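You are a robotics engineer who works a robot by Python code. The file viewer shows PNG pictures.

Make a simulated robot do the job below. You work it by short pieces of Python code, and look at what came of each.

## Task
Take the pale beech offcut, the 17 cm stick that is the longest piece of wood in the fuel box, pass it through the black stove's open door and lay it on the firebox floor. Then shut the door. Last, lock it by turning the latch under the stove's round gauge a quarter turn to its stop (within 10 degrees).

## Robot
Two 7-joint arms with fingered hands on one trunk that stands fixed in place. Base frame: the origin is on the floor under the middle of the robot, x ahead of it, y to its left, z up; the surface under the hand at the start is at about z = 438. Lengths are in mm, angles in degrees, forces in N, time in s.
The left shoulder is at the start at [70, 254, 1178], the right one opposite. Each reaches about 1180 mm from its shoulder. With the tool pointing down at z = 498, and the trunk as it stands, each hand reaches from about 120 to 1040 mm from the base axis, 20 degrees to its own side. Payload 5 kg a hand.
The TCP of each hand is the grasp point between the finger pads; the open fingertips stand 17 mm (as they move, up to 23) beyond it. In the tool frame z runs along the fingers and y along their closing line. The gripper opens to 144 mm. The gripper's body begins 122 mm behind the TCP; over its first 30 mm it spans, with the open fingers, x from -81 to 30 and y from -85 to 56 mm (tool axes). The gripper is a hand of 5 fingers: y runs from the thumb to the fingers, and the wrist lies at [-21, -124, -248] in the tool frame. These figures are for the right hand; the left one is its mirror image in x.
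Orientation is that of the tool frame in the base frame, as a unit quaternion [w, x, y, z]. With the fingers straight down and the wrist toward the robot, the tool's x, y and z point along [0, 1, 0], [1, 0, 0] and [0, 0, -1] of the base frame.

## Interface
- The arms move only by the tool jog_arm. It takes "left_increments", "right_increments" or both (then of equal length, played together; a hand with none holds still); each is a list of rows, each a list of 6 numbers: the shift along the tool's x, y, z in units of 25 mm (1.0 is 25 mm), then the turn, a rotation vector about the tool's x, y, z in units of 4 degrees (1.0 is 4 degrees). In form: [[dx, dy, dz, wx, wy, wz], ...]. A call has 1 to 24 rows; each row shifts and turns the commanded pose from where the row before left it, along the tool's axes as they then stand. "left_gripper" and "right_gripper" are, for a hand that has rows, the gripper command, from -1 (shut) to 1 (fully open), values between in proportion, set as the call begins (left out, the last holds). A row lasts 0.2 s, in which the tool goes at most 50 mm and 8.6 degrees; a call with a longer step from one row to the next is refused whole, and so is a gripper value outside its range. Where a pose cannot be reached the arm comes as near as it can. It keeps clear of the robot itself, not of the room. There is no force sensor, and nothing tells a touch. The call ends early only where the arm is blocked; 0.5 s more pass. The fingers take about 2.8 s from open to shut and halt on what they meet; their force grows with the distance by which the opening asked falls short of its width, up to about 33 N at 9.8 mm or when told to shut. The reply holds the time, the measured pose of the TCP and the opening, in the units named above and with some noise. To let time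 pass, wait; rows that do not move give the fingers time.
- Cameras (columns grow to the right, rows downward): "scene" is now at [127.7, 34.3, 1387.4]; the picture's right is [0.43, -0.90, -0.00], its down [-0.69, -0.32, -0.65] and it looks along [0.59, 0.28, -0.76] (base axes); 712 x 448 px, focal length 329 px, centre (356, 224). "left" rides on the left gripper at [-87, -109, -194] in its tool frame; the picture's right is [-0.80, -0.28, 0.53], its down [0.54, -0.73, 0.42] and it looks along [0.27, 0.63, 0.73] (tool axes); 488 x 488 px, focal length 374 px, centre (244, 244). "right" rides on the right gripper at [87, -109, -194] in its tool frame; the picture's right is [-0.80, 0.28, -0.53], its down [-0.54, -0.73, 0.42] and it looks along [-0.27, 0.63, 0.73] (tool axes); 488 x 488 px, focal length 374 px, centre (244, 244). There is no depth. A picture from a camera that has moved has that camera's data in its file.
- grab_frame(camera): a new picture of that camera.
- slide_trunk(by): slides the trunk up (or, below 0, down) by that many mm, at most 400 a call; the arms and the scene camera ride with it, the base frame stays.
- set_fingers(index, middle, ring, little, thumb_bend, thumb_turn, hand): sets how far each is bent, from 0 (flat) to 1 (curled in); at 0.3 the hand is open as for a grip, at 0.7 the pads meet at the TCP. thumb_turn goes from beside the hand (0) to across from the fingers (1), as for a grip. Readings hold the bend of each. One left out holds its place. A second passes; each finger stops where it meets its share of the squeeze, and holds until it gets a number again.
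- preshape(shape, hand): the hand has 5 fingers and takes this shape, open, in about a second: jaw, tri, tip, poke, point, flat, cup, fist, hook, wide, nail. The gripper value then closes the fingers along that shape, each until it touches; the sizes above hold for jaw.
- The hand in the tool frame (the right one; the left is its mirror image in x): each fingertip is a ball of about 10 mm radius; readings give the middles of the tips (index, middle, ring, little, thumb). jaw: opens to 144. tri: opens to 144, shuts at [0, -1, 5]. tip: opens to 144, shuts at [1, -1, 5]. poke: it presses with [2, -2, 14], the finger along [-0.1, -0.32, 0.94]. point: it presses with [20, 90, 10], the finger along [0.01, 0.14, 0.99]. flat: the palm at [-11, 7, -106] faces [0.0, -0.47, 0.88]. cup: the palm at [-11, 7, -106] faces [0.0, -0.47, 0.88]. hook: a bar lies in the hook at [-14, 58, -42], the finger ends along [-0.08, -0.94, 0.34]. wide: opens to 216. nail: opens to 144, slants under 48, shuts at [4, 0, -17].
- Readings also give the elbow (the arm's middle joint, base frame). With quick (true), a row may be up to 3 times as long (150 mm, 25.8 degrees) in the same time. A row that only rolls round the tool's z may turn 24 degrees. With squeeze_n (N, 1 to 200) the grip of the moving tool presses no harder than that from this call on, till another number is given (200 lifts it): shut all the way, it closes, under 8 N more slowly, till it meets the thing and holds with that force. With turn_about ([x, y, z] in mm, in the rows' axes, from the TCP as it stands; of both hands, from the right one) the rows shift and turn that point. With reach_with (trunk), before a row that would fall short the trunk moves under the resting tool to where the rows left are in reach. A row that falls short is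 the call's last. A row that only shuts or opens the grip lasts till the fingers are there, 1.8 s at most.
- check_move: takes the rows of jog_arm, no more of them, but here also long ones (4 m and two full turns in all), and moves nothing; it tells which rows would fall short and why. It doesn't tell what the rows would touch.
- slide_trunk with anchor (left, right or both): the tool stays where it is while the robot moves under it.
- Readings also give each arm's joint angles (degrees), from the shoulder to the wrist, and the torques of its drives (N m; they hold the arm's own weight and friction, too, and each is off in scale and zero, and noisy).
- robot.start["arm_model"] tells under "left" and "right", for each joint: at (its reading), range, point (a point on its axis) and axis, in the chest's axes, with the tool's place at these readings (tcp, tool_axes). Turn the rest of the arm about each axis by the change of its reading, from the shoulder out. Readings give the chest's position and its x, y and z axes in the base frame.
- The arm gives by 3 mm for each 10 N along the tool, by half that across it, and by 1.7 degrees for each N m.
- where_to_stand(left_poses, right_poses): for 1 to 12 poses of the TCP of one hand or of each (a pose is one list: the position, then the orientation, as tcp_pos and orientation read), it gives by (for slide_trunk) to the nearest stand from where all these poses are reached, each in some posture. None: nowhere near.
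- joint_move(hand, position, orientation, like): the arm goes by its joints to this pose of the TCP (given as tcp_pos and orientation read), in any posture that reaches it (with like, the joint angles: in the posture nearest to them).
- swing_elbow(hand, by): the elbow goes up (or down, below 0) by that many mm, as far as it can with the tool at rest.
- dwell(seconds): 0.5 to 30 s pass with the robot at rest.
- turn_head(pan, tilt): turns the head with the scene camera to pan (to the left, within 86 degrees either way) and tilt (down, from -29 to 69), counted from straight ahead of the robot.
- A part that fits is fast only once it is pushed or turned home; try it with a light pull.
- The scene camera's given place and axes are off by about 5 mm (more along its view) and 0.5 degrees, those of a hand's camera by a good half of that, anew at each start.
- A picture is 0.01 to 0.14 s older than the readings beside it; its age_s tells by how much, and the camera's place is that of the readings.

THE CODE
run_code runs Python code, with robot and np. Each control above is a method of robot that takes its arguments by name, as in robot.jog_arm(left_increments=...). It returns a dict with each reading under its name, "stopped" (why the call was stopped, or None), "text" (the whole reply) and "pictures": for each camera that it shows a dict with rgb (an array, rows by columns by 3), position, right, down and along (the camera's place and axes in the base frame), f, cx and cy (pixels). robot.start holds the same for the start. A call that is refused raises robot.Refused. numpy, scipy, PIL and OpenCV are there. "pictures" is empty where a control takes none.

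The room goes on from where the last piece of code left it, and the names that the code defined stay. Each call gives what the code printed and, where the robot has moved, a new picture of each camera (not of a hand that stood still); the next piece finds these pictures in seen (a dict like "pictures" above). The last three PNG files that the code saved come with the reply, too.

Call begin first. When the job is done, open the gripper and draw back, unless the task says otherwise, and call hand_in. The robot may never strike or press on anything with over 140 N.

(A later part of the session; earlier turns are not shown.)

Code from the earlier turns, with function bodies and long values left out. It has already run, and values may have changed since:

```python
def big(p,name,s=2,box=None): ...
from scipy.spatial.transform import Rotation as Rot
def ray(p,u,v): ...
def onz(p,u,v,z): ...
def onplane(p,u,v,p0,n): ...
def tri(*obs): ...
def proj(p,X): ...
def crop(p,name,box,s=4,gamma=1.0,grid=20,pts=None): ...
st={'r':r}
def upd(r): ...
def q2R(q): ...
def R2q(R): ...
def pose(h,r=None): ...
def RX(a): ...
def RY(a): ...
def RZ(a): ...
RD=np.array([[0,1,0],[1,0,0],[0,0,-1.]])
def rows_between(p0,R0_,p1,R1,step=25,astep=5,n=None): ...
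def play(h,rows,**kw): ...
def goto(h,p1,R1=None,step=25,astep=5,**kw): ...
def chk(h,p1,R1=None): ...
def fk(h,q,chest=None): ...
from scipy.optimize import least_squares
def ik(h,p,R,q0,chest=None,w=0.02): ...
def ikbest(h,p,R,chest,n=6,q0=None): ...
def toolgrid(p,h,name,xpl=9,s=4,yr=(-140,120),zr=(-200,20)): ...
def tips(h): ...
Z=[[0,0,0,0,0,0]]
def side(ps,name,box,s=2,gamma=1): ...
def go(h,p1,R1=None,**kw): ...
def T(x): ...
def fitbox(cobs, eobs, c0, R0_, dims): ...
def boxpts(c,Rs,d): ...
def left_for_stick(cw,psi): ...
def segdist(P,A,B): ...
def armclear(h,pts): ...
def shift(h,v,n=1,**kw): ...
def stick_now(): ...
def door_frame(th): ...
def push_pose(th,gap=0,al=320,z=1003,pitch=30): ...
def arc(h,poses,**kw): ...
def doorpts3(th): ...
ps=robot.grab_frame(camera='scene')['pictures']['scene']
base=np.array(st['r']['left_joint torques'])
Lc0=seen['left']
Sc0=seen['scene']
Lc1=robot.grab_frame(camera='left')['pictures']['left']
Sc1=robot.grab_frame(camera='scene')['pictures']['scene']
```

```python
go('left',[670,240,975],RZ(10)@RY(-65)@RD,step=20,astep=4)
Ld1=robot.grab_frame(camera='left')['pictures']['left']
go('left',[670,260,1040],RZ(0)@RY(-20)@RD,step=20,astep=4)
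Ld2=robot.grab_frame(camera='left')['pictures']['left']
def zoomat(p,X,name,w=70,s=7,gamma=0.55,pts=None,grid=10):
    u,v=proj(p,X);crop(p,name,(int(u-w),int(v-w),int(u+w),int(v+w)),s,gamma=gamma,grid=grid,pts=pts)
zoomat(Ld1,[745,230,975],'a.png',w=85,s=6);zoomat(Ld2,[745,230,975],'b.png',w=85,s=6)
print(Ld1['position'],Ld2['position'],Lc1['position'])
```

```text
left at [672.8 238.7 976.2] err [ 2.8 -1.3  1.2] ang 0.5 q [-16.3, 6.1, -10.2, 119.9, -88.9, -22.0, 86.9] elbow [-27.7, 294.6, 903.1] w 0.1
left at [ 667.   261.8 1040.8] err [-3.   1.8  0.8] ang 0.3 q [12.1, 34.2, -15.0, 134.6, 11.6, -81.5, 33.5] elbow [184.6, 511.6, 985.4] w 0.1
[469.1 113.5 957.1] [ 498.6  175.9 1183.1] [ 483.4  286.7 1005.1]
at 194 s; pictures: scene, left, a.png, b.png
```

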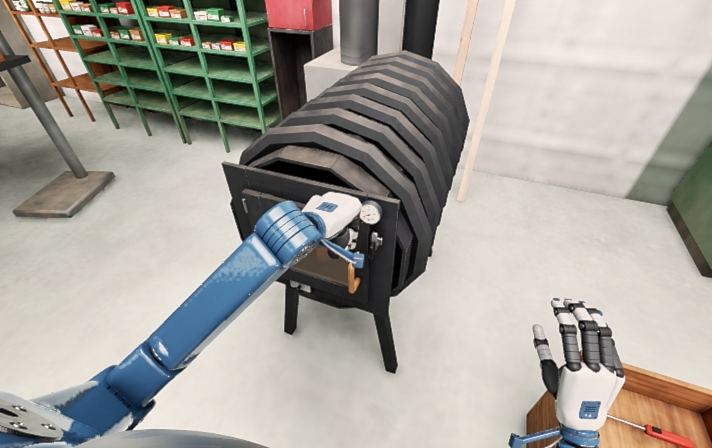

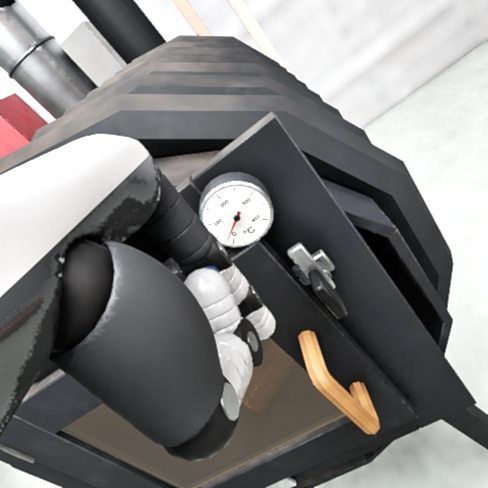

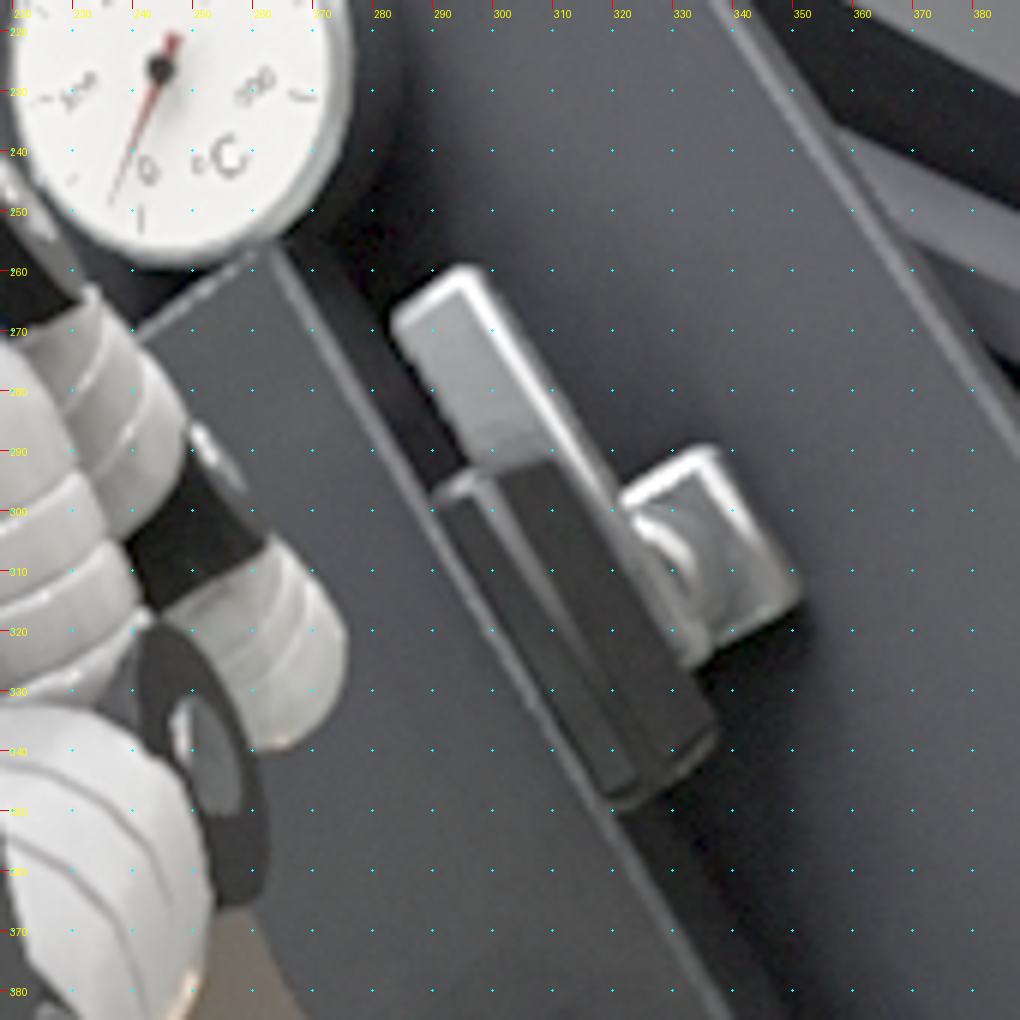

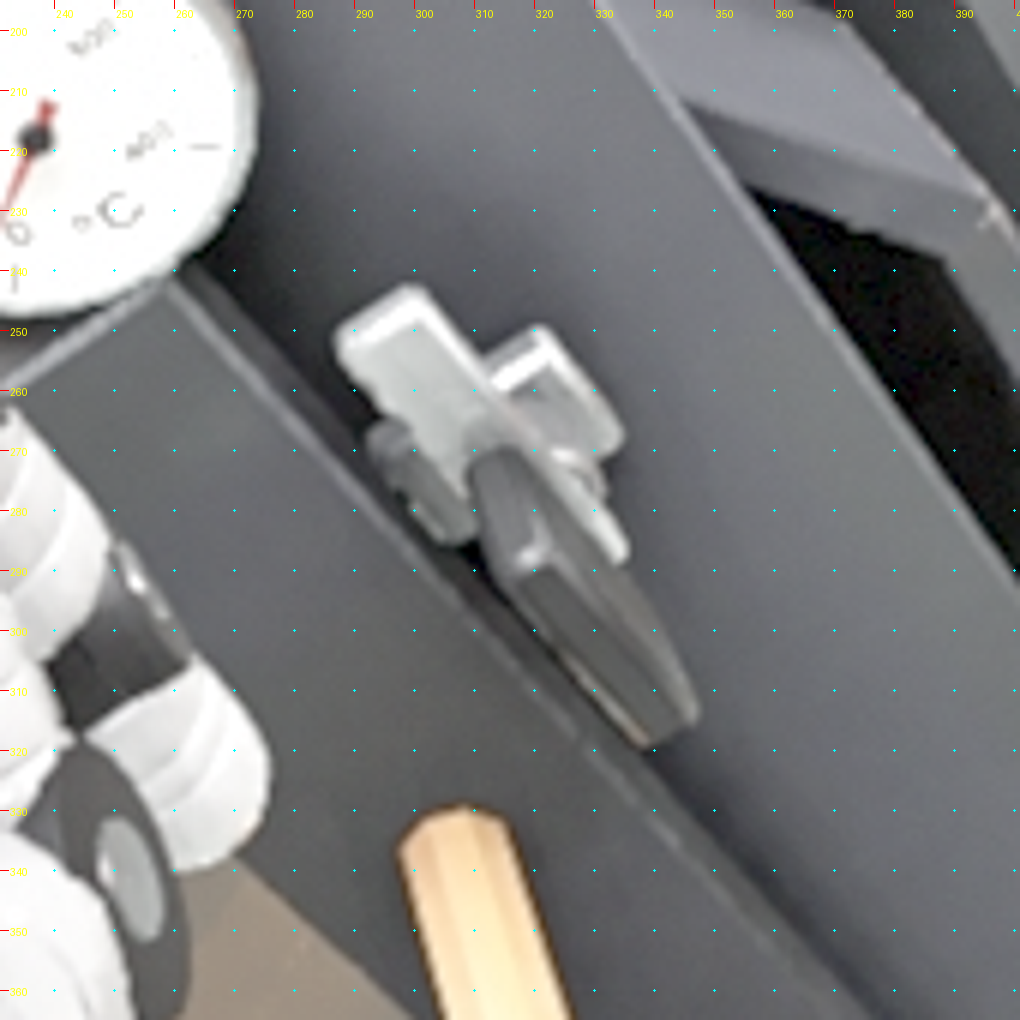

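```python
print('gauge',tri((Lc0,323.5,179.3),(Lc1,322,191),(Ld1,244.7,226.3),(Ld2,236.7,218)))
print('tongue TL',tri((Lc0,393.5,237.5),(Lc1,382.5,241.5),(Ld1,283,268),(Ld2,287,252)))
print('tongue TR',tri((Lc0,412.5,225),(Lc1,398,231),(Ld1,295,260),(Ld2,300,244)))
print('tongue BR',tri((Ld1,334,325),(Ld2,335,288.5)))
print('wing top front',tri((Lc0,444,267),(Lc1,425,266),(Ld1,293,298),(Ld2,319,289)))
print('wing bot front',tri((Lc1,465,325),(Ld1,321,347),(Ld2,343,317)))
print('base TR',tri((Ld1,335,291),(Ld2,321,251)),'BR',tri((Ld1,351,315),(Ld2,334.5,268)))
print('door TR',tri((Lc0,349,222),(Lc1,344,227.5),(Ld1,262,256),(Ld2,258.5,242)))
print('base BL',onplane(Ld2,306,285,[777,0,0],[1,0,0]),'TL',onplane(Ld2,293,268,[777,0,0],[1,0,0]))
print('wing sides',onplane(Ld2,338.5,319.5,[724,0,0],[1,0,0]),onplane(Ld2,347.5,314,[724,0,0],[1,0,0]))
print('handle top bend',tri((Lc1,410,405),(Ld2,320,380)) )
```

```text
gauge (array([ 760.8,  249.7, 1059.3]), [0.4, 0.6, 0.6, 0.4])
tongue TL (array([ 757. ,  235.8, 1006.4]), [0.9, 1.6, 1.5, 1.2])
tongue TR (array([ 756.6,  222.9, 1006.6]), [0.8, 1.2, 1.0, 0.9])
tongue BR (array([754.4, 223.4, 947.7]), [0.7, 0.7])
wing top front (array([727.9, 229.2, 979.8]), [0.5, 0.9, 0.1, 0.4])
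wing bot front (array([727.2, 229.4, 939.5]), [0.6, 0.4, 0.2])
base TR (array([782.1, 216.6, 970.7]), [0.2, 0.2]) BR (array([779.5, 215.7, 947.3]), [0.7, 0.7])
door TR (array([ 763.5,  250.8, 1028. ]), [0.1, 0.6, 0.6, 0.3])
base BL [777.         248.0273191  949.56053856] TL [777.         246.54576384 975.22990003]
wing sides [724.         233.00123097 943.34259634] [724.         223.97908439 943.74250426]
handle top bend (array([697.7, 277.5, 923.3]), [5.2, 5.2])
at 194 s; pictures: none, as the robot has not moved
```

```python
PV=np.array([0,229.5,959.8])
RL0=np.column_stack([[0,0,1],[0,-1,0],[1,0,0.]])
def latch_pose(a,x=732):
    Ra=RX(-a); return PV+Ra@np.array([0,0,-4.])+np.array([x,0,0]),Ra@RL0
q=np.array(st['r']['left_joint angles'])
for a in (90,45,0,45,95):
    q,e=ik('left',*latch_pose(a),q);print(a,q.round(),round(e,1),fk('left',q)[2][[3,5]].round().tolist())
go('left',[620,250,990],RY(-60)@RD,step=20,astep=5)
r=upd(robot.preshape(shape='tri',hand='left'))
r=upd(robot.jog_arm(left_increments=Z*2,left_gripper=-0.5));print(r['left_fingertips'],r['left_gripper_width'],r['left_bend'])
chk('left',*latch_pose(45,640))
```

```text
90 [ 25.  42. -71.  93. -98. -79. 131.] 0.0 [[237.0, 544.0, 1033.0], [484.0, 247.0, 836.0]]
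45 [  30.   53.  -76.   99. -106.  -57.  103.] 0.0 [[233.0, 609.0, 1101.0], [484.0, 330.0, 884.0]]
0 [ 37.  61. -78. 110. -89. -28.  56.] 0.0 [[229.0, 650.0, 1165.0], [484.0, 354.0, 977.0]]
45 [  33.   53.  -80.   99. -104.  -59.  102.] 0.0 [[244.0, 611.0, 1110.0], [484.0, 330.0, 884.0]]
95 [ 26.  41. -72.  93. -96. -81. 134.] 0.0 [[242.0, 538.0, 1030.0], [484.0, 236.0, 835.0]]
left at [621.7 246.7 989.4] err [ 1.7 -3.3 -0.6] ang 0.5 q [-23.2, 10.9, -3.5, 129.4, -41.6, -12.1, 48.9] elbow [-78.5, 340.6, 928.2] w 0.1
[[-11.8, 27.1, 5.7], [11.6, 28.2, 6.2], [36.3, -9.7, -78.8], [52.2, -12.4, -88.0], [0.1, -28.1, 4.2]] 34.5 [0.6, 0.6, 0.95, 0.96, 0.6, 1.0]
every row is in reach
left fingertips at the last pose, as now bent (base frame): [[645.0, 202.0, 967.0], [645.0, 218.0, 985.0], [560.0, 262.0, 975.0], [551.0, 274.0, 985.0], [643.0, 249.0, 937.0]]
at 200 s; pictures: scene, left
```

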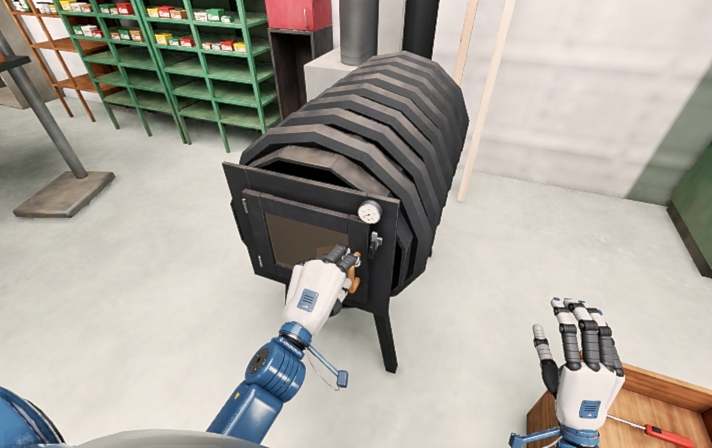

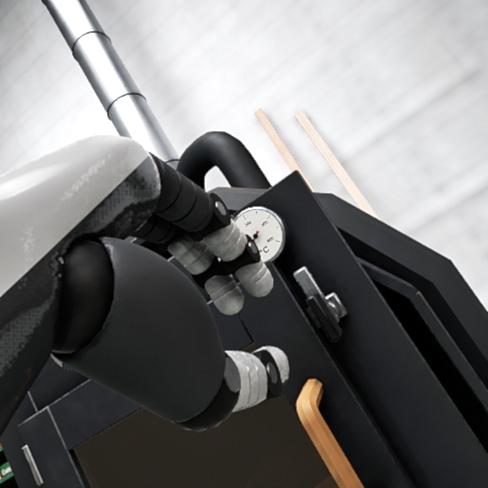

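```python
def latch_pose(a,x=732):
    Ra=RX(-a); return PV+Ra@np.array([0,0,-2.])+np.array([x,0,0]),Ra@RL0
go('left',*latch_pose(45,650),step=20,astep=5)
go('left',*latch_pose(0,690),step=20,astep=5)
p0,R0_=pose('left');rows=rows_between(p0,R0_,*latch_pose(0),n=2)+rows_between(*latch_pose(0),*latch_pose(96),n=16)
print(robot.check_move(left_increments=rows)['text'])
print(tips('left'))
def wingpts(a): return [PV+RX(-a)@np.array([x,y,z]) for x in (726,753) for y in (-5.5,5.5) for z in (-22,22)]
pl=robot.grab_frame(camera='left')['pictures']['left'];zoomat(pl,[730,230,960],'a.png',w=100,s=5,pts=wingpts(0),grid=0)
```

```text
left at [650.1 230.4 959.4] err [0.1 2.3 1. ] ang 0.2 q [-17.3, 8.7, 3.0, 108.6, -37.2, 35.9, 1.9] elbow [-34.1, 326.7, 911.0] w 35.6
left at [688.5 230.7 956. ] err [-1.5  1.2 -1.8] ang 0.1 q [-7.7, 41.7, -19.3, 115.4, -56.8, 6.4, 2.0] elbow [56.0, 557.3, 1004.8] w 35.6
every row is in reach
left fingertips at the last pose, as now bent (base frame): [[738.0, 217.0, 989.0], [738.0, 241.0, 987.0], [653.0, 261.0, 947.0], [644.0, 277.0, 943.0], [737.0, 224.0, 932.0]]
[[ 693.2  202.1  944.3]
 [ 694.7  202.5  967.6]
 [ 609.7  240.6  992.3]
 [ 600.5  243.3 1008.2]
 [ 692.8  259.5  955.9]]
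at 205 s; pictures: scene, left, a.png
```

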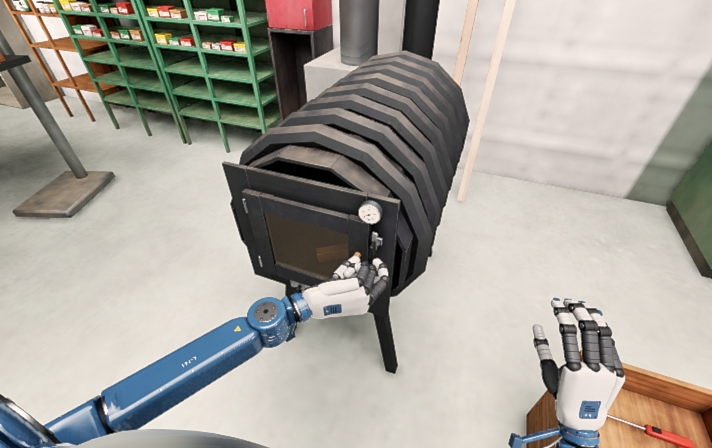

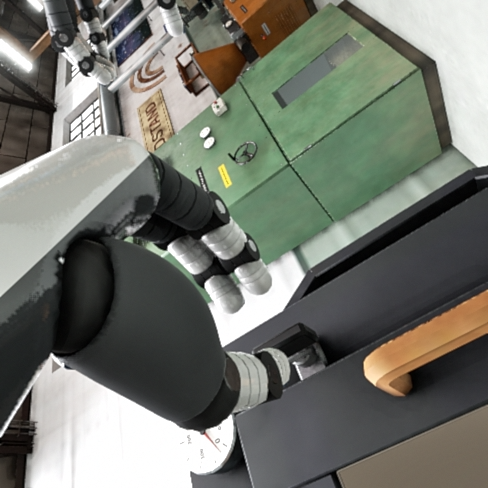

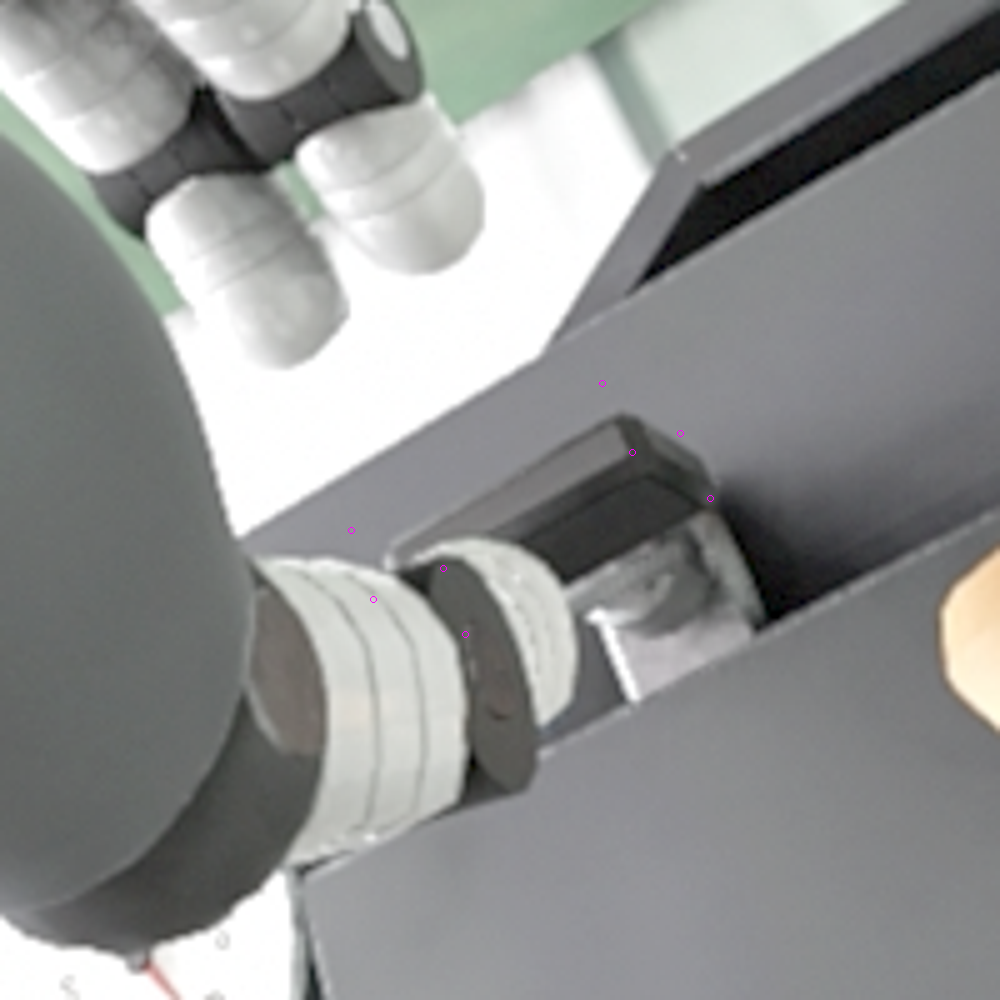

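```python
Le=pl
obs={'gauge':[(Lc0,323.5,179.3),(Lc1,322,191),(Ld1,244.7,226.3),(Ld2,236.7,218)],
'wtop':[(Lc0,444,267),(Lc1,425,266),(Ld1,293,298),(Ld2,319,289)],
'wbot':[(Lc1,465,325),(Ld1,321,347),(Ld2,343,317)],
'door':[(Lc0,349,222),(Lc1,344,227.5),(Ld1,262,256),(Ld2,258.5,242)],
'plate':[(Lc0,376.5,90),(Lc1,369.5,111),(Ld2,274.5,112)]}
u0,v0=proj(Le,[730,230,960]);ox,oy=int(u0-100),int(v0-100)
def Z5(x,y): return (Le,ox+x/5,oy+y/5)
obs['door'].append(Z5(299,872));obs['wbot'].append(Z5(622,432));obs['gauge'].append(Z5(138,962))
def adj(p,x):
    B=np.column_stack([p['right'],p['down'],p['along']]);B2=B@Rot.from_rotvec(np.radians(x[3:6])).as_matrix()
    return dict(p,position=np.array(p['position'])+B@x[:3],right=B2[:,0],down=B2[:,1],along=B2[:,2])
keys=list(obs);X0=np.concatenate([tri(*obs[k])[0] for k in keys])
def f(x):
    o=[]
    for i,k in enumerate(keys):
        for p,u,v in obs[k]: o+=list((proj(adj(p,x),x[6+3*i:9+3*i])-[u,v])/1.3)
    return np.r_[o,x[:3]/3,x[3:6]/0.3]
s=least_squares(f,np.r_[np.zeros(6),X0]);camL=s.x[:6];print(camL.round(2),np.abs(s.fun).max())
for i,k in enumerate(keys):print(k,s.x[6+3*i:9+3*i].round(1))
zoomat(adj(Le,camL),tips('left')[0]+[15,15,5],'a.png',w=100,s=5,pts=list(tips('left')[[0,1,4]])+wingpts(0),grid=0)
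```

```text
[-0.95  0.59  0.71 -0.02 -0.09 -0.1 ] 1.172545553048088
gauge [ 760.9  251.7 1059.7]
wtop [728.  230.7 980.2]
wbot [727.2 230.9 939.9]
door [ 763.1  252.2 1028.2]
plate [ 789.3  181.6 1099.8]
at 205 s; pictures: a.png
```

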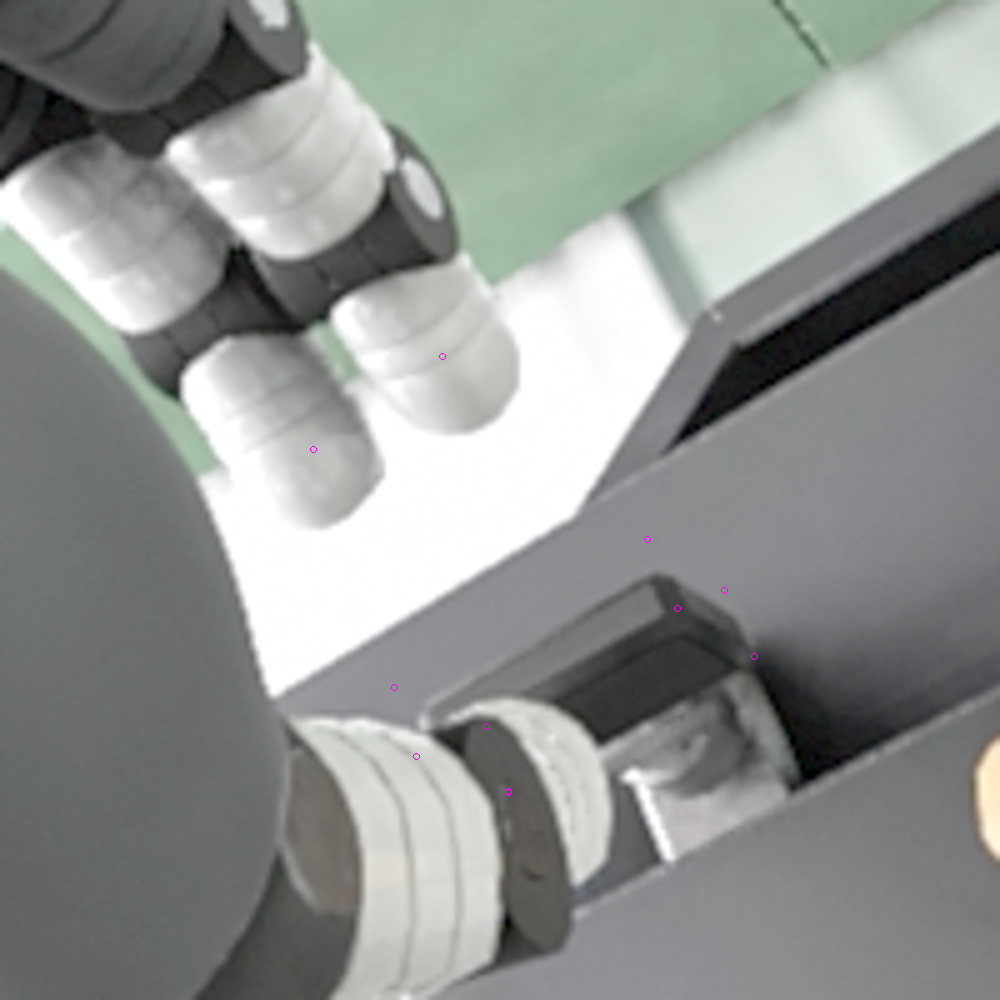

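```python
PV=np.array([0,231.,960.])
def latch_pose(a,x=734):
    Ra=RX(-a); return PV+Ra@np.array([0,0,-1.])+np.array([x,0,0]),Ra@RL0
go('left',*latch_pose(0,720),step=10)
go('left',*latch_pose(0),step=5)
print(tips('left'),st['r']['left_joint torques'])
pl=robot.grab_frame(camera='left')['pictures']['left'];zoomat(adj(pl,camL),[730,230,960],'a.png',w=80,s=6,pts=wingpts(0),grid=0)
r=upd(robot.jog_arm(left_increments=Z*4,left_gripper=-1,squeeze_n=20))
print(r['left_gripper_width'],tips('left'),r['left_tcp_pos'],r['left_joint torques'])
pl=robot.grab_frame(camera='left')['pictures']['left'];zoomat(adj(pl,camL),[730,230,960],'b.png',w=80,s=6,pts=wingpts(0),grid=0)
```

```text
left at [720.  229.1 959.4] err [ 0.  -1.9  0.4] ang 0.4 q [-1.9, 42.8, -23.3, 112.5, -56.3, 5.0, 3.6] elbow [89.3, 564.9, 1011.4] w 35.6
left at [735.2 231.1 959.1] err [1.2 0.1 0.1] ang 0.2 q [-0.4, 41.8, -23.1, 110.6, -55.9, 6.4, 3.6] elbow [99.4, 555.6, 1007.3] w 35.6
[[ 739.9  202.5  947.5]
 [ 741.4  202.9  970.8]
 [ 656.4  240.9  995.4]
 [ 647.2  243.6 1011.3]
 [ 739.5  259.9  958.9]] [21.04, 14.05, 11.44, 21.66, 0.55, -0.17, 0.25]
6.5 [[ 740.   217.5  947. ]
 [ 739.9  216.9  970.8]
 [ 643.2  239.2  995.5]
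 [ 634.8  239.1 1011.1]
 [ 739.3  243.5  960.1]] [735.2, 231.2, 959.3] [22.09, 14.2, 11.07, 21.48, 0.65, -0.16, 0.34]
at 211 s; pictures: scene, left, a.png, b.png
```

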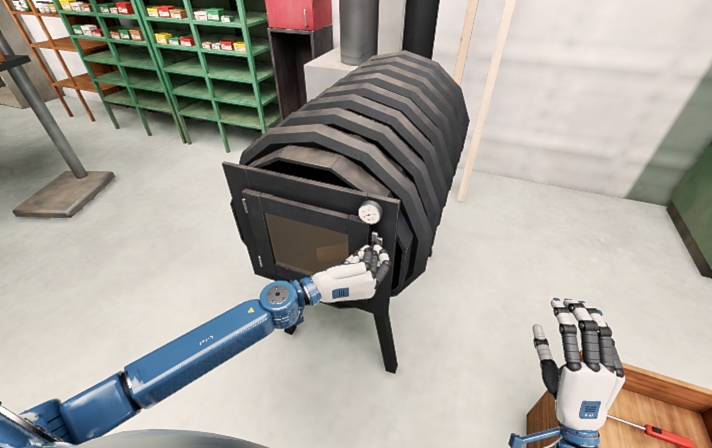

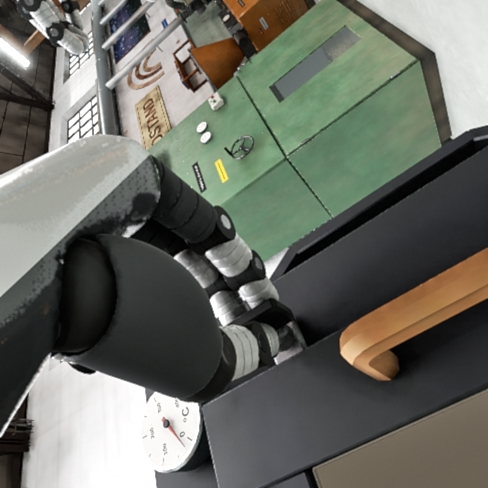

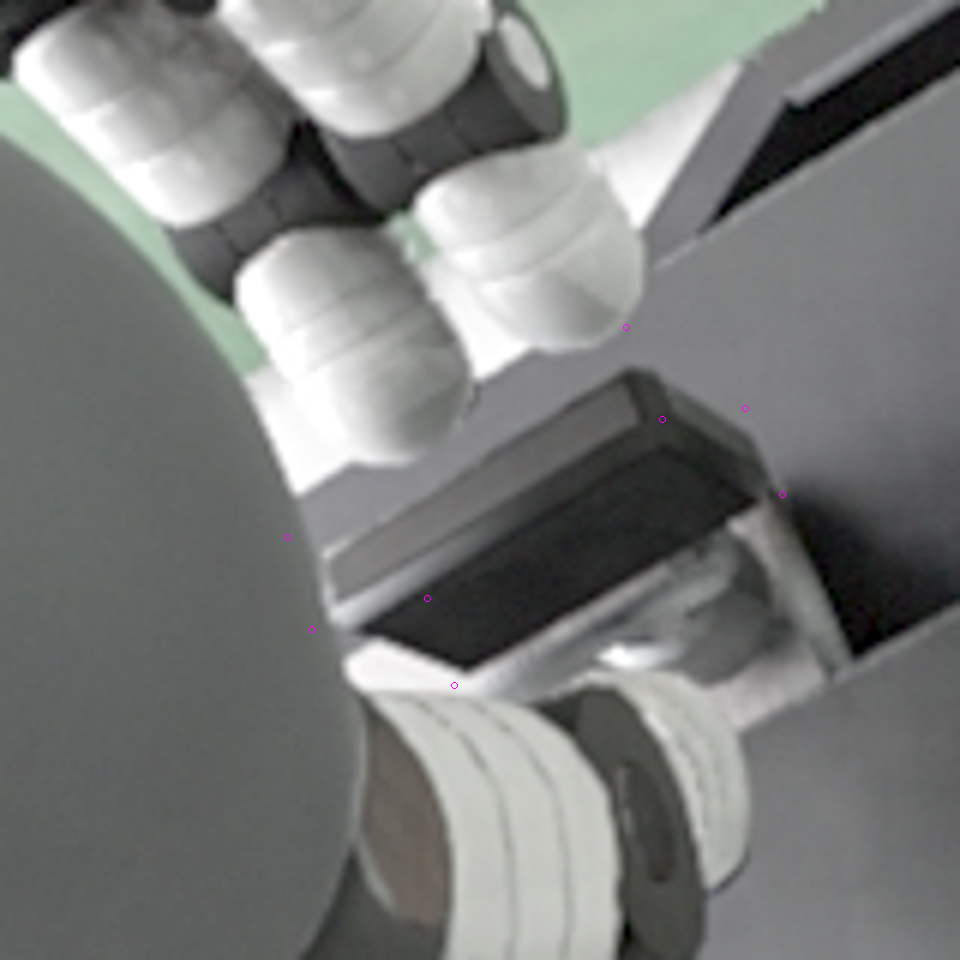

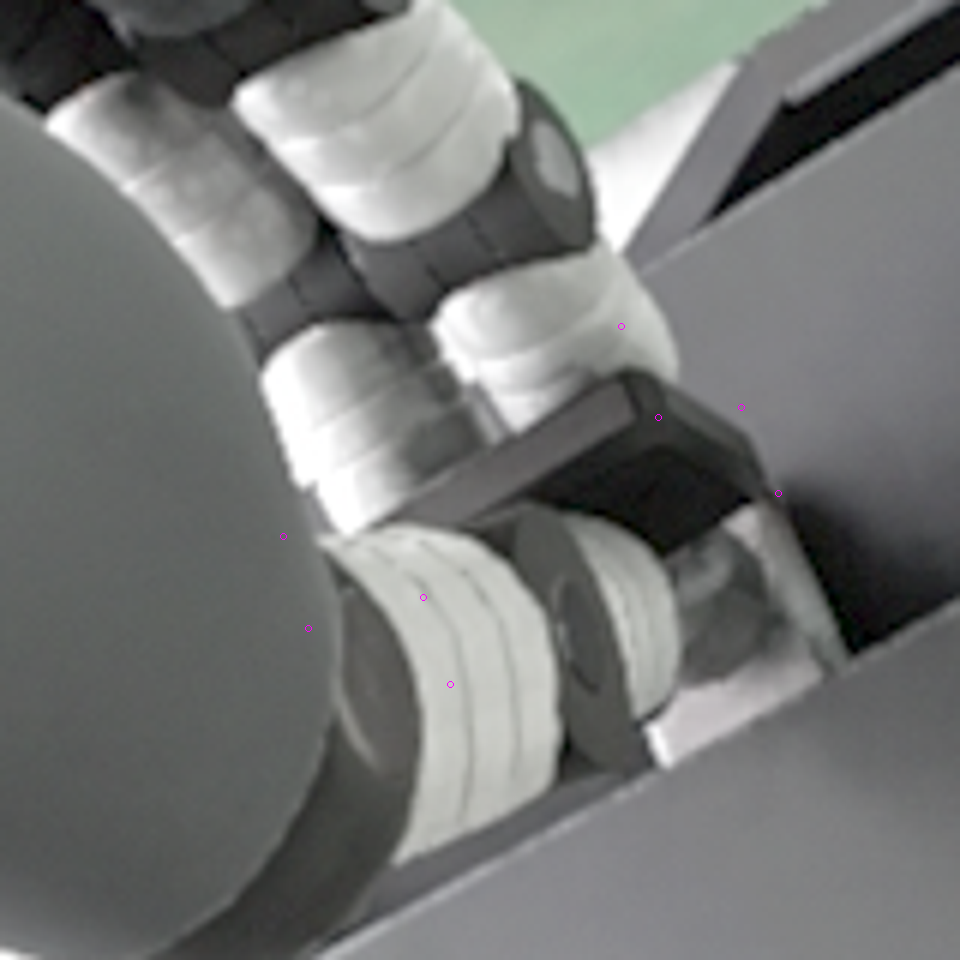

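```python
def look(a):
    pl=robot.grab_frame(camera='left')['pictures']['left'];zoomat(adj(pl,camL),[730,230,960],'a.png',w=90,s=5,pts=wingpts(a),grid=0)
    ps=robot.grab_frame(camera='scene')['pictures']['scene'];zoomat(ps,[730,230,960],'b.png',w=45,s=9,grid=0)
    return pl,ps
arc('left',[latch_pose(a) for a in np.linspace(2.5,25,10)])
print(st['r']['left_fingertips'],st['r']['left_gripper_width'])
_=look(25)
```

```text
left at [735.  231.  958.6] err [ 1.   0.4 -0.5] ang 0.2 q [-6.6, 21.3, -5.9, 104.4, -45.0, 25.3, -0.2] elbow [55.5, 418.4, 923.1] tq [17.49, 8.93, 7.64, 24.52, 2.04, 0.83, 0.32] tip [-11.9, 13.8, 5.0]
[[-11.9, 13.8, 5.0], [13.5, 13.7, 5.4], [35.8, -5.7, -93.1], [53.1, -8.0, -99.7], [0.8, -12.3, 4.1]] 7.1
at 213 s; pictures: scene, left, a.png, b.png
```

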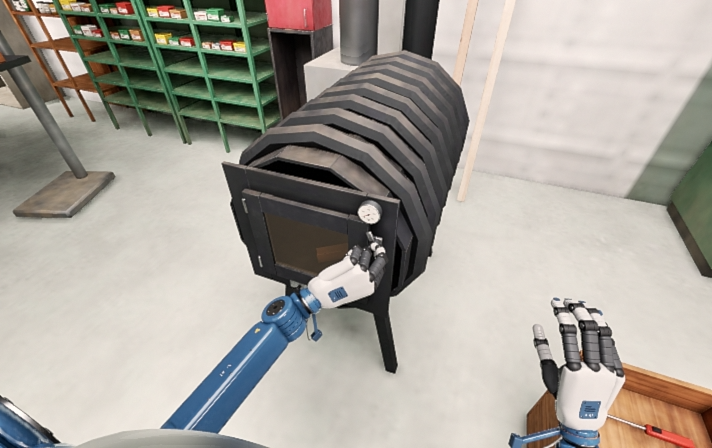

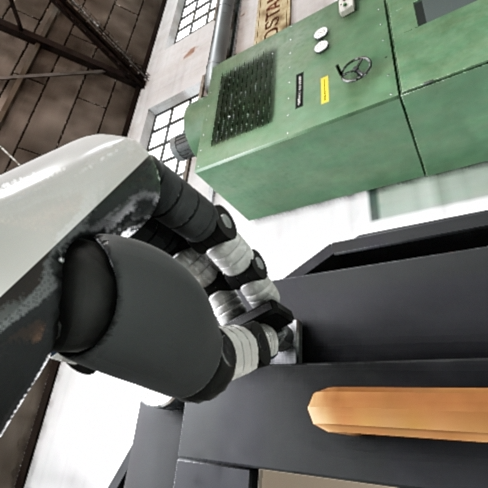

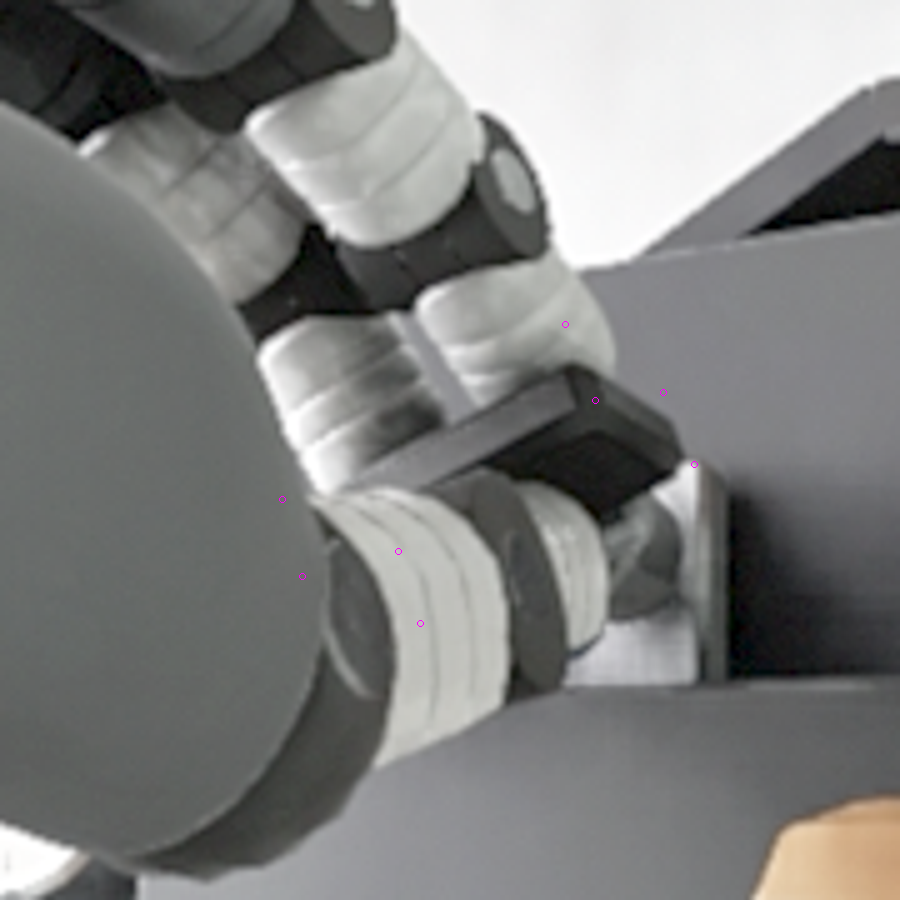

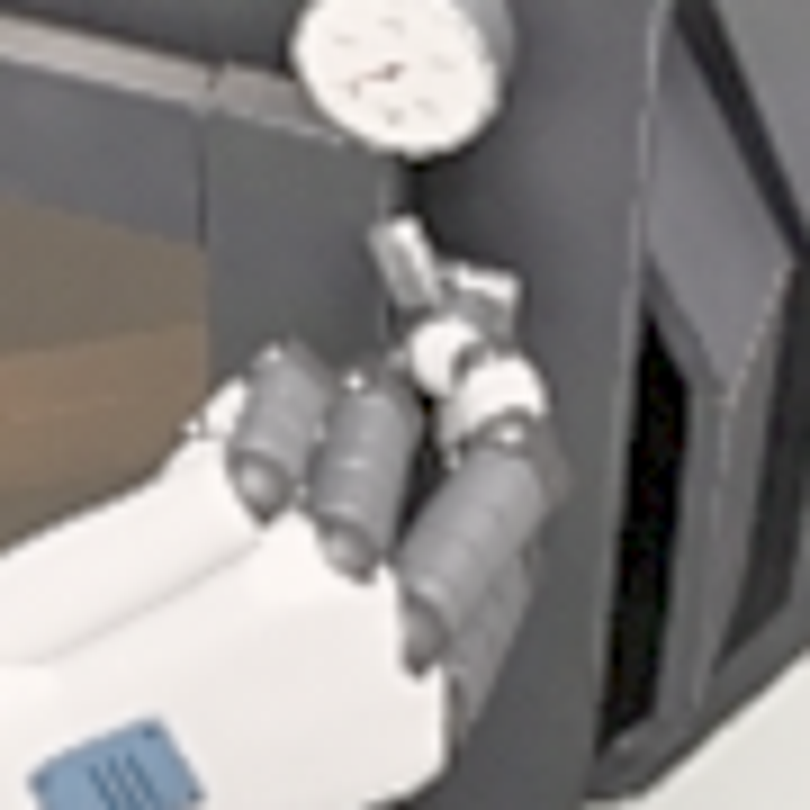

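```python
arc('left',[latch_pose(a) for a in np.linspace(28,55,10)])
print(st['r']['left_fingertips'],st['r']['left_gripper_width'])
arc('left',[latch_pose(a) for a in np.linspace(58,85,10)])
print(st['r']['left_fingertips'],st['r']['left_gripper_width'])
_=look(85)
```

```text
left at [733.9 229.5 958.7] err [-0.1 -0.7 -0.7] ang 0.4 q [-6.7, 7.0, 1.5, 97.8, -29.5, 36.7, 2.0] elbow [52.1, 312.9, 897.5] tq [19.39, 2.99, 2.56, 29.19, 2.17, 2.91, 0.3] tip [-11.9, 13.8, 5.0]
[[-11.9, 13.8, 5.0], [13.5, 13.7, 5.4], [35.8, -5.7, -93.1], [53.1, -8.0, -99.7], [0.8, -12.3, 4.1]] 7.0
left at [733.8 229.1 959.2] err [-0.2 -0.9 -0.7] ang 0.1 q [-6.3, -2.2, 3.3, 93.7, -10.7, 40.4, 4.8] elbow [53.6, 236.6, 892.6] tq [21.6, -0.32, 1.42, 31.02, 1.02, 3.57, 0.28] tip [-12.0, 11.8, 5.0]
[[-12.0, 11.8, 5.0], [13.5, 13.7, 5.4], [35.8, -5.7, -93.1], [53.1, -8.0, -99.7], [-0.6, -12.7, 4.6]] 7.1
at 218 s; pictures: scene, left, a.png, b.png
```

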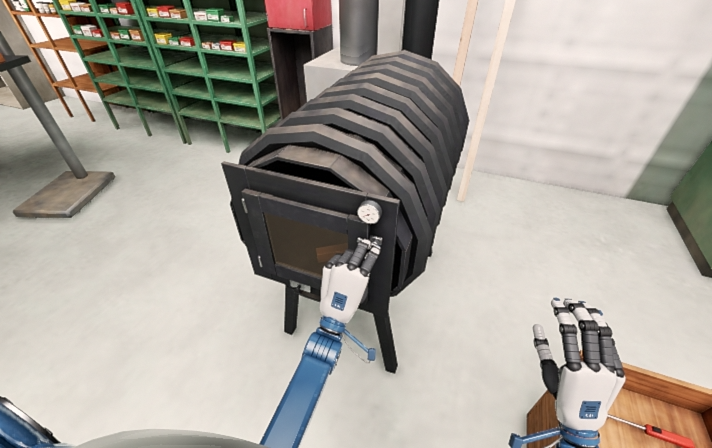

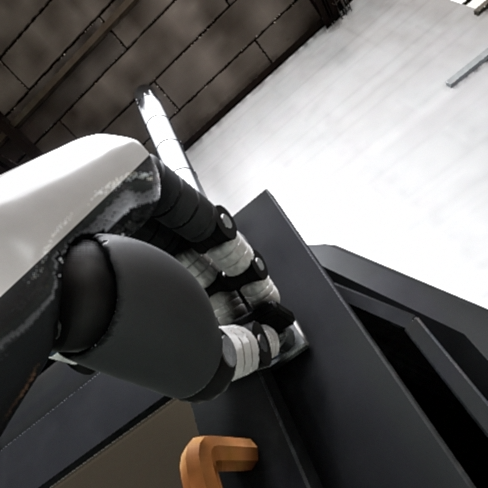

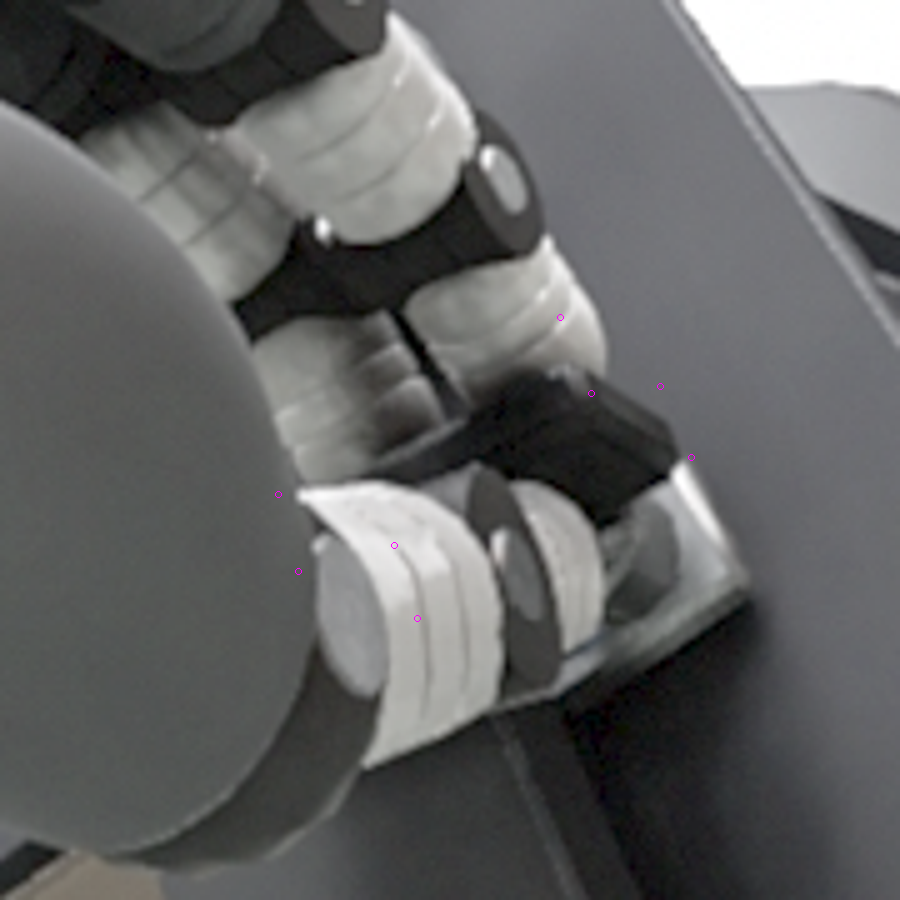

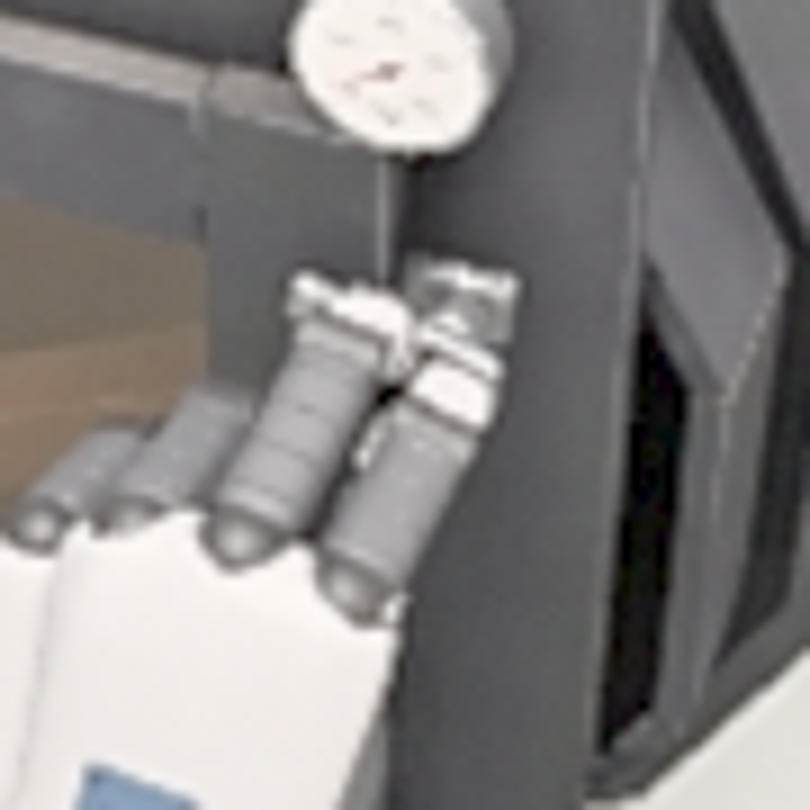

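```python
frames=[]
for a in (88,91,94,97):
    arc('left',[latch_pose(a-1.5),latch_pose(a)])
    print(a,st['r']['left_fingertips'][:2],st['r']['left_gripper_width'])
    frames.append(robot.grab_frame(camera='left')['pictures']['left'])
side(frames,'c.png',(215,270,325,380),3.5,0.45)
_=look(97)
```

```text
left at [733.5 230.3 959.6] err [-0.5  0.3 -0.4] ang 0.3 q [-6.5, -1.7, 2.0, 93.9, -5.8, 39.7, 2.8] elbow [53.5, 242.5, 895.0] tq [21.43, 0.71, 2.85, 30.57, 1.15, 3.43, 0.13] tip [-12.0, 11.8, 5.0]
88 [[-12.0, 11.8, 5.0], [13.5, 13.7, 5.4]] 7.1
left at [733.5 230.1 959.6] err [-0.5  0.1 -0.4] ang 0.1 q [-6.4, -1.0, 0.4, 93.5, -0.4, 40.0, 0.6] elbow [51.7, 242.7, 892.3] tq [22.45, 0.53, 2.18, 30.47, 0.44, 3.53, 0.23] tip [-12.0, 11.8, 5.0]
91 [[-12.0, 11.8, 5.0], [13.5, 13.7, 5.4]] 6.8
left at [734.1 229.3 960.2] err [ 0.1 -0.7  0.1] ang 0.2 q [-6.3, -1.8, 0.6, 93.2, 0.9, 40.5, 1.6] elbow [54.0, 238.3, 893.0] tq [25.25, -0.56, 1.29, 33.52, 0.68, 4.03, 0.22] tip [-12.5, 10.5, 4.7]
94 [[-12.5, 10.5, 4.7], [13.2, 12.4, 5.1]] 5.7
left at [734.1 229.1 960.6] err [ 0.1 -0.9  0.5] ang 0.2 q [-6.4, -0.8, -1.4, 93.5, 7.1, 40.1, -1.4] elbow [52.8, 249.0, 893.0] tq [25.05, -1.11, 2.01, 32.41, 0.19, 3.93, 0.21] tip [-11.8, 9.8, 5.3]
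97 [[-11.8, 9.8, 5.3], [13.2, 12.4, 5.1]] 5.7
at 221 s; pictures: scene, left, c.png, a.png, b.png
```

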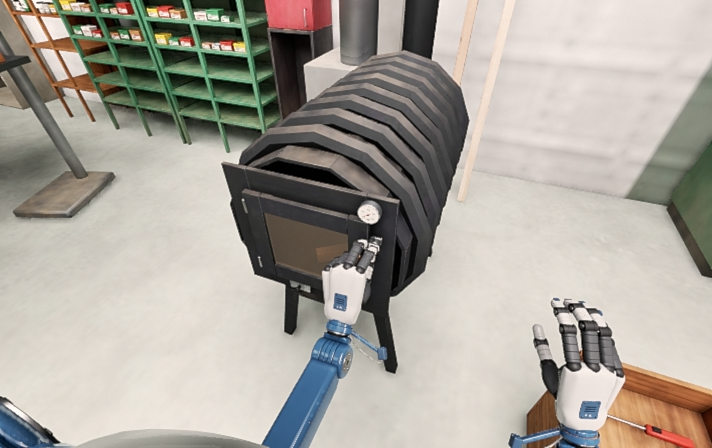

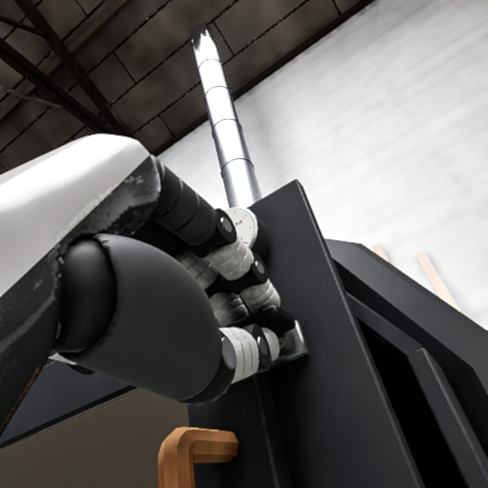

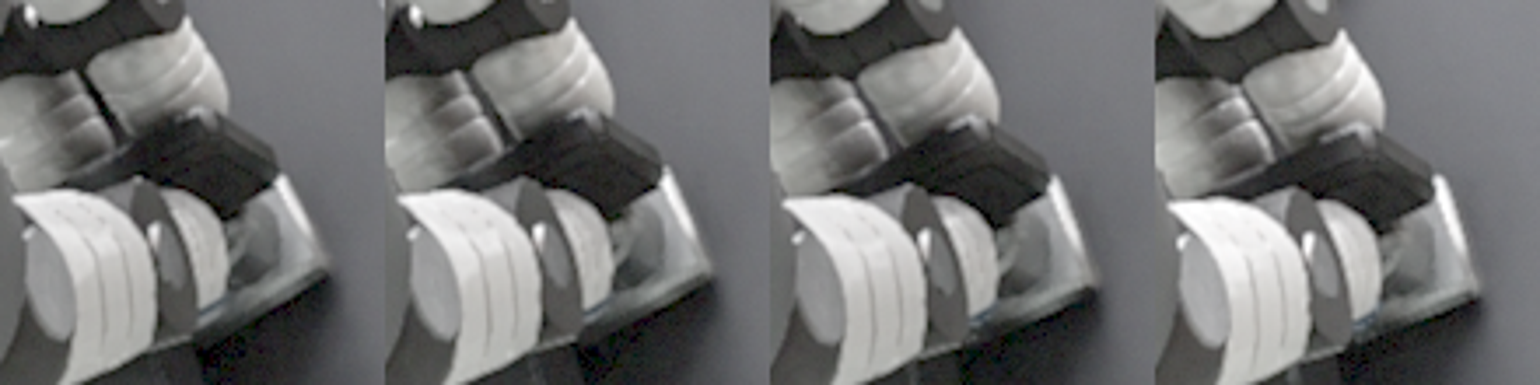

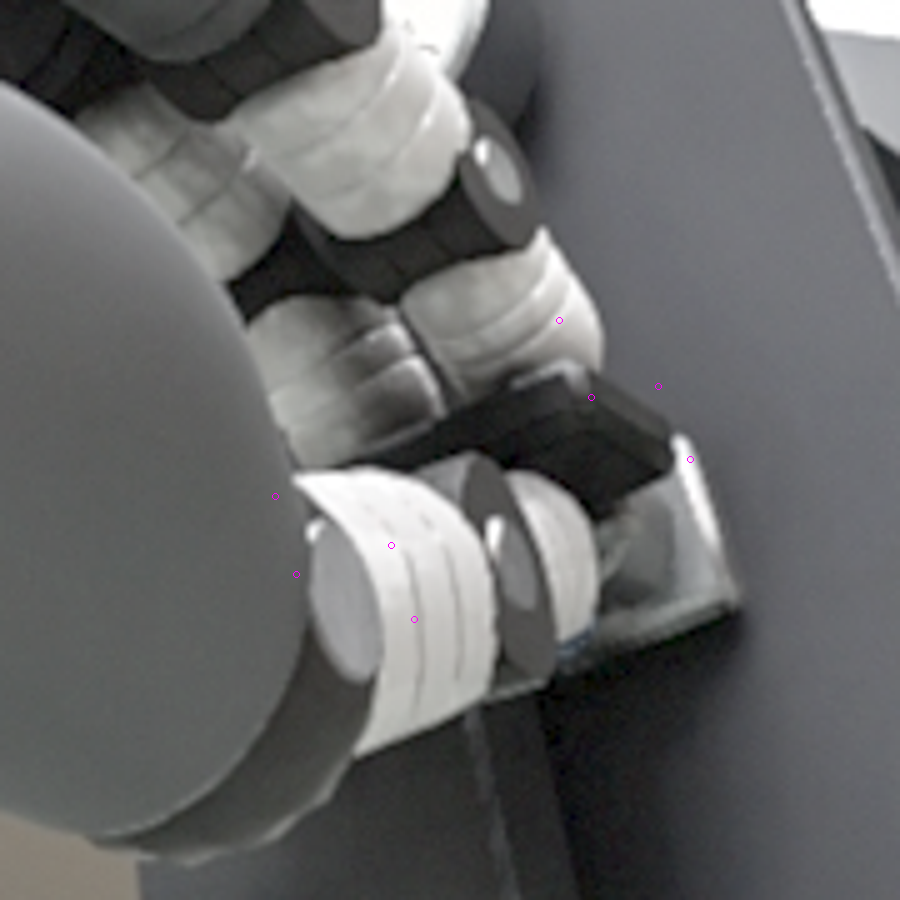

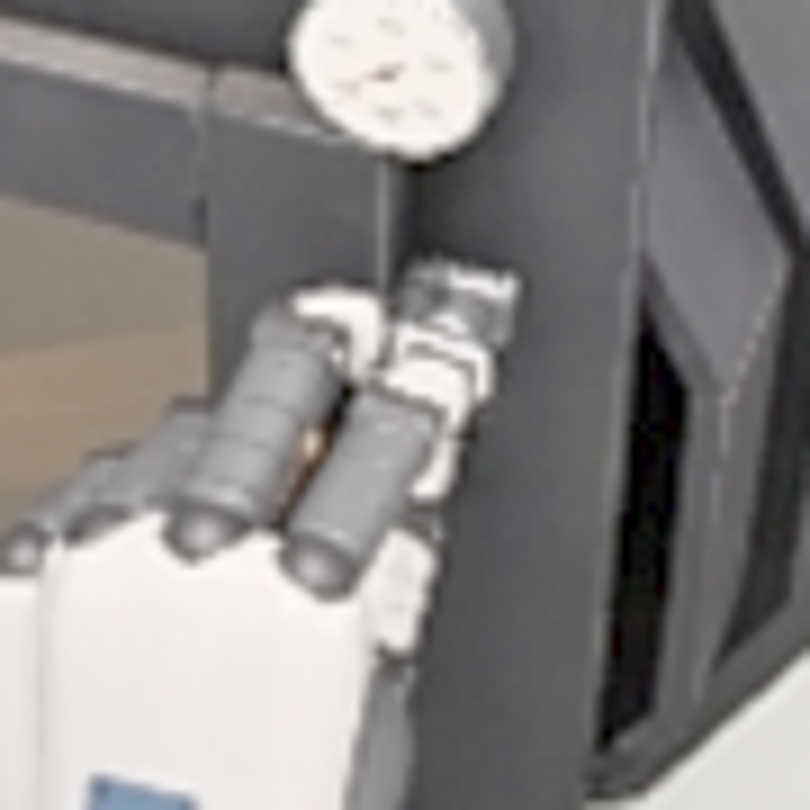

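```python
r=upd(robot.jog_arm(left_increments=Z*3,left_gripper=-0.5));print(r['left_gripper_width'])
r=shift('left',[-60,0,0],n=6);print(r['left_tcp_pos'],r['left_elbow'])
go('left',[650,320,1010],RY(-62)@RD,step=20,astep=4)
Lf1=robot.grab_frame(camera='left')['pictures']['left'];zoomat(adj(Lf1,camL),[745,240,965],'a.png',w=70,s=7,pts=wingpts(90))
ps=robot.grab_frame(camera='scene')['pictures']['scene'];zoomat(ps,[730,230,960],'b.png',w=45,s=9,grid=0)
print(Lf1['position'])
```

```text
36.9
[675.0, 232.5, 963.5] [-3.7, 246.0, 898.0]
left at [ 649.7  321.8 1011.2] err [-0.3  1.8  1.2] ang 0.2 q [-19.6, 9.6, 7.1, 127.1, 10.6, -8.8, 1.2] elbow [-51.6, 337.0, 918.0] w 36.9
[ 426.2  235.9 1004.9]
at 227 s; pictures: scene, left, a.png, b.png
```

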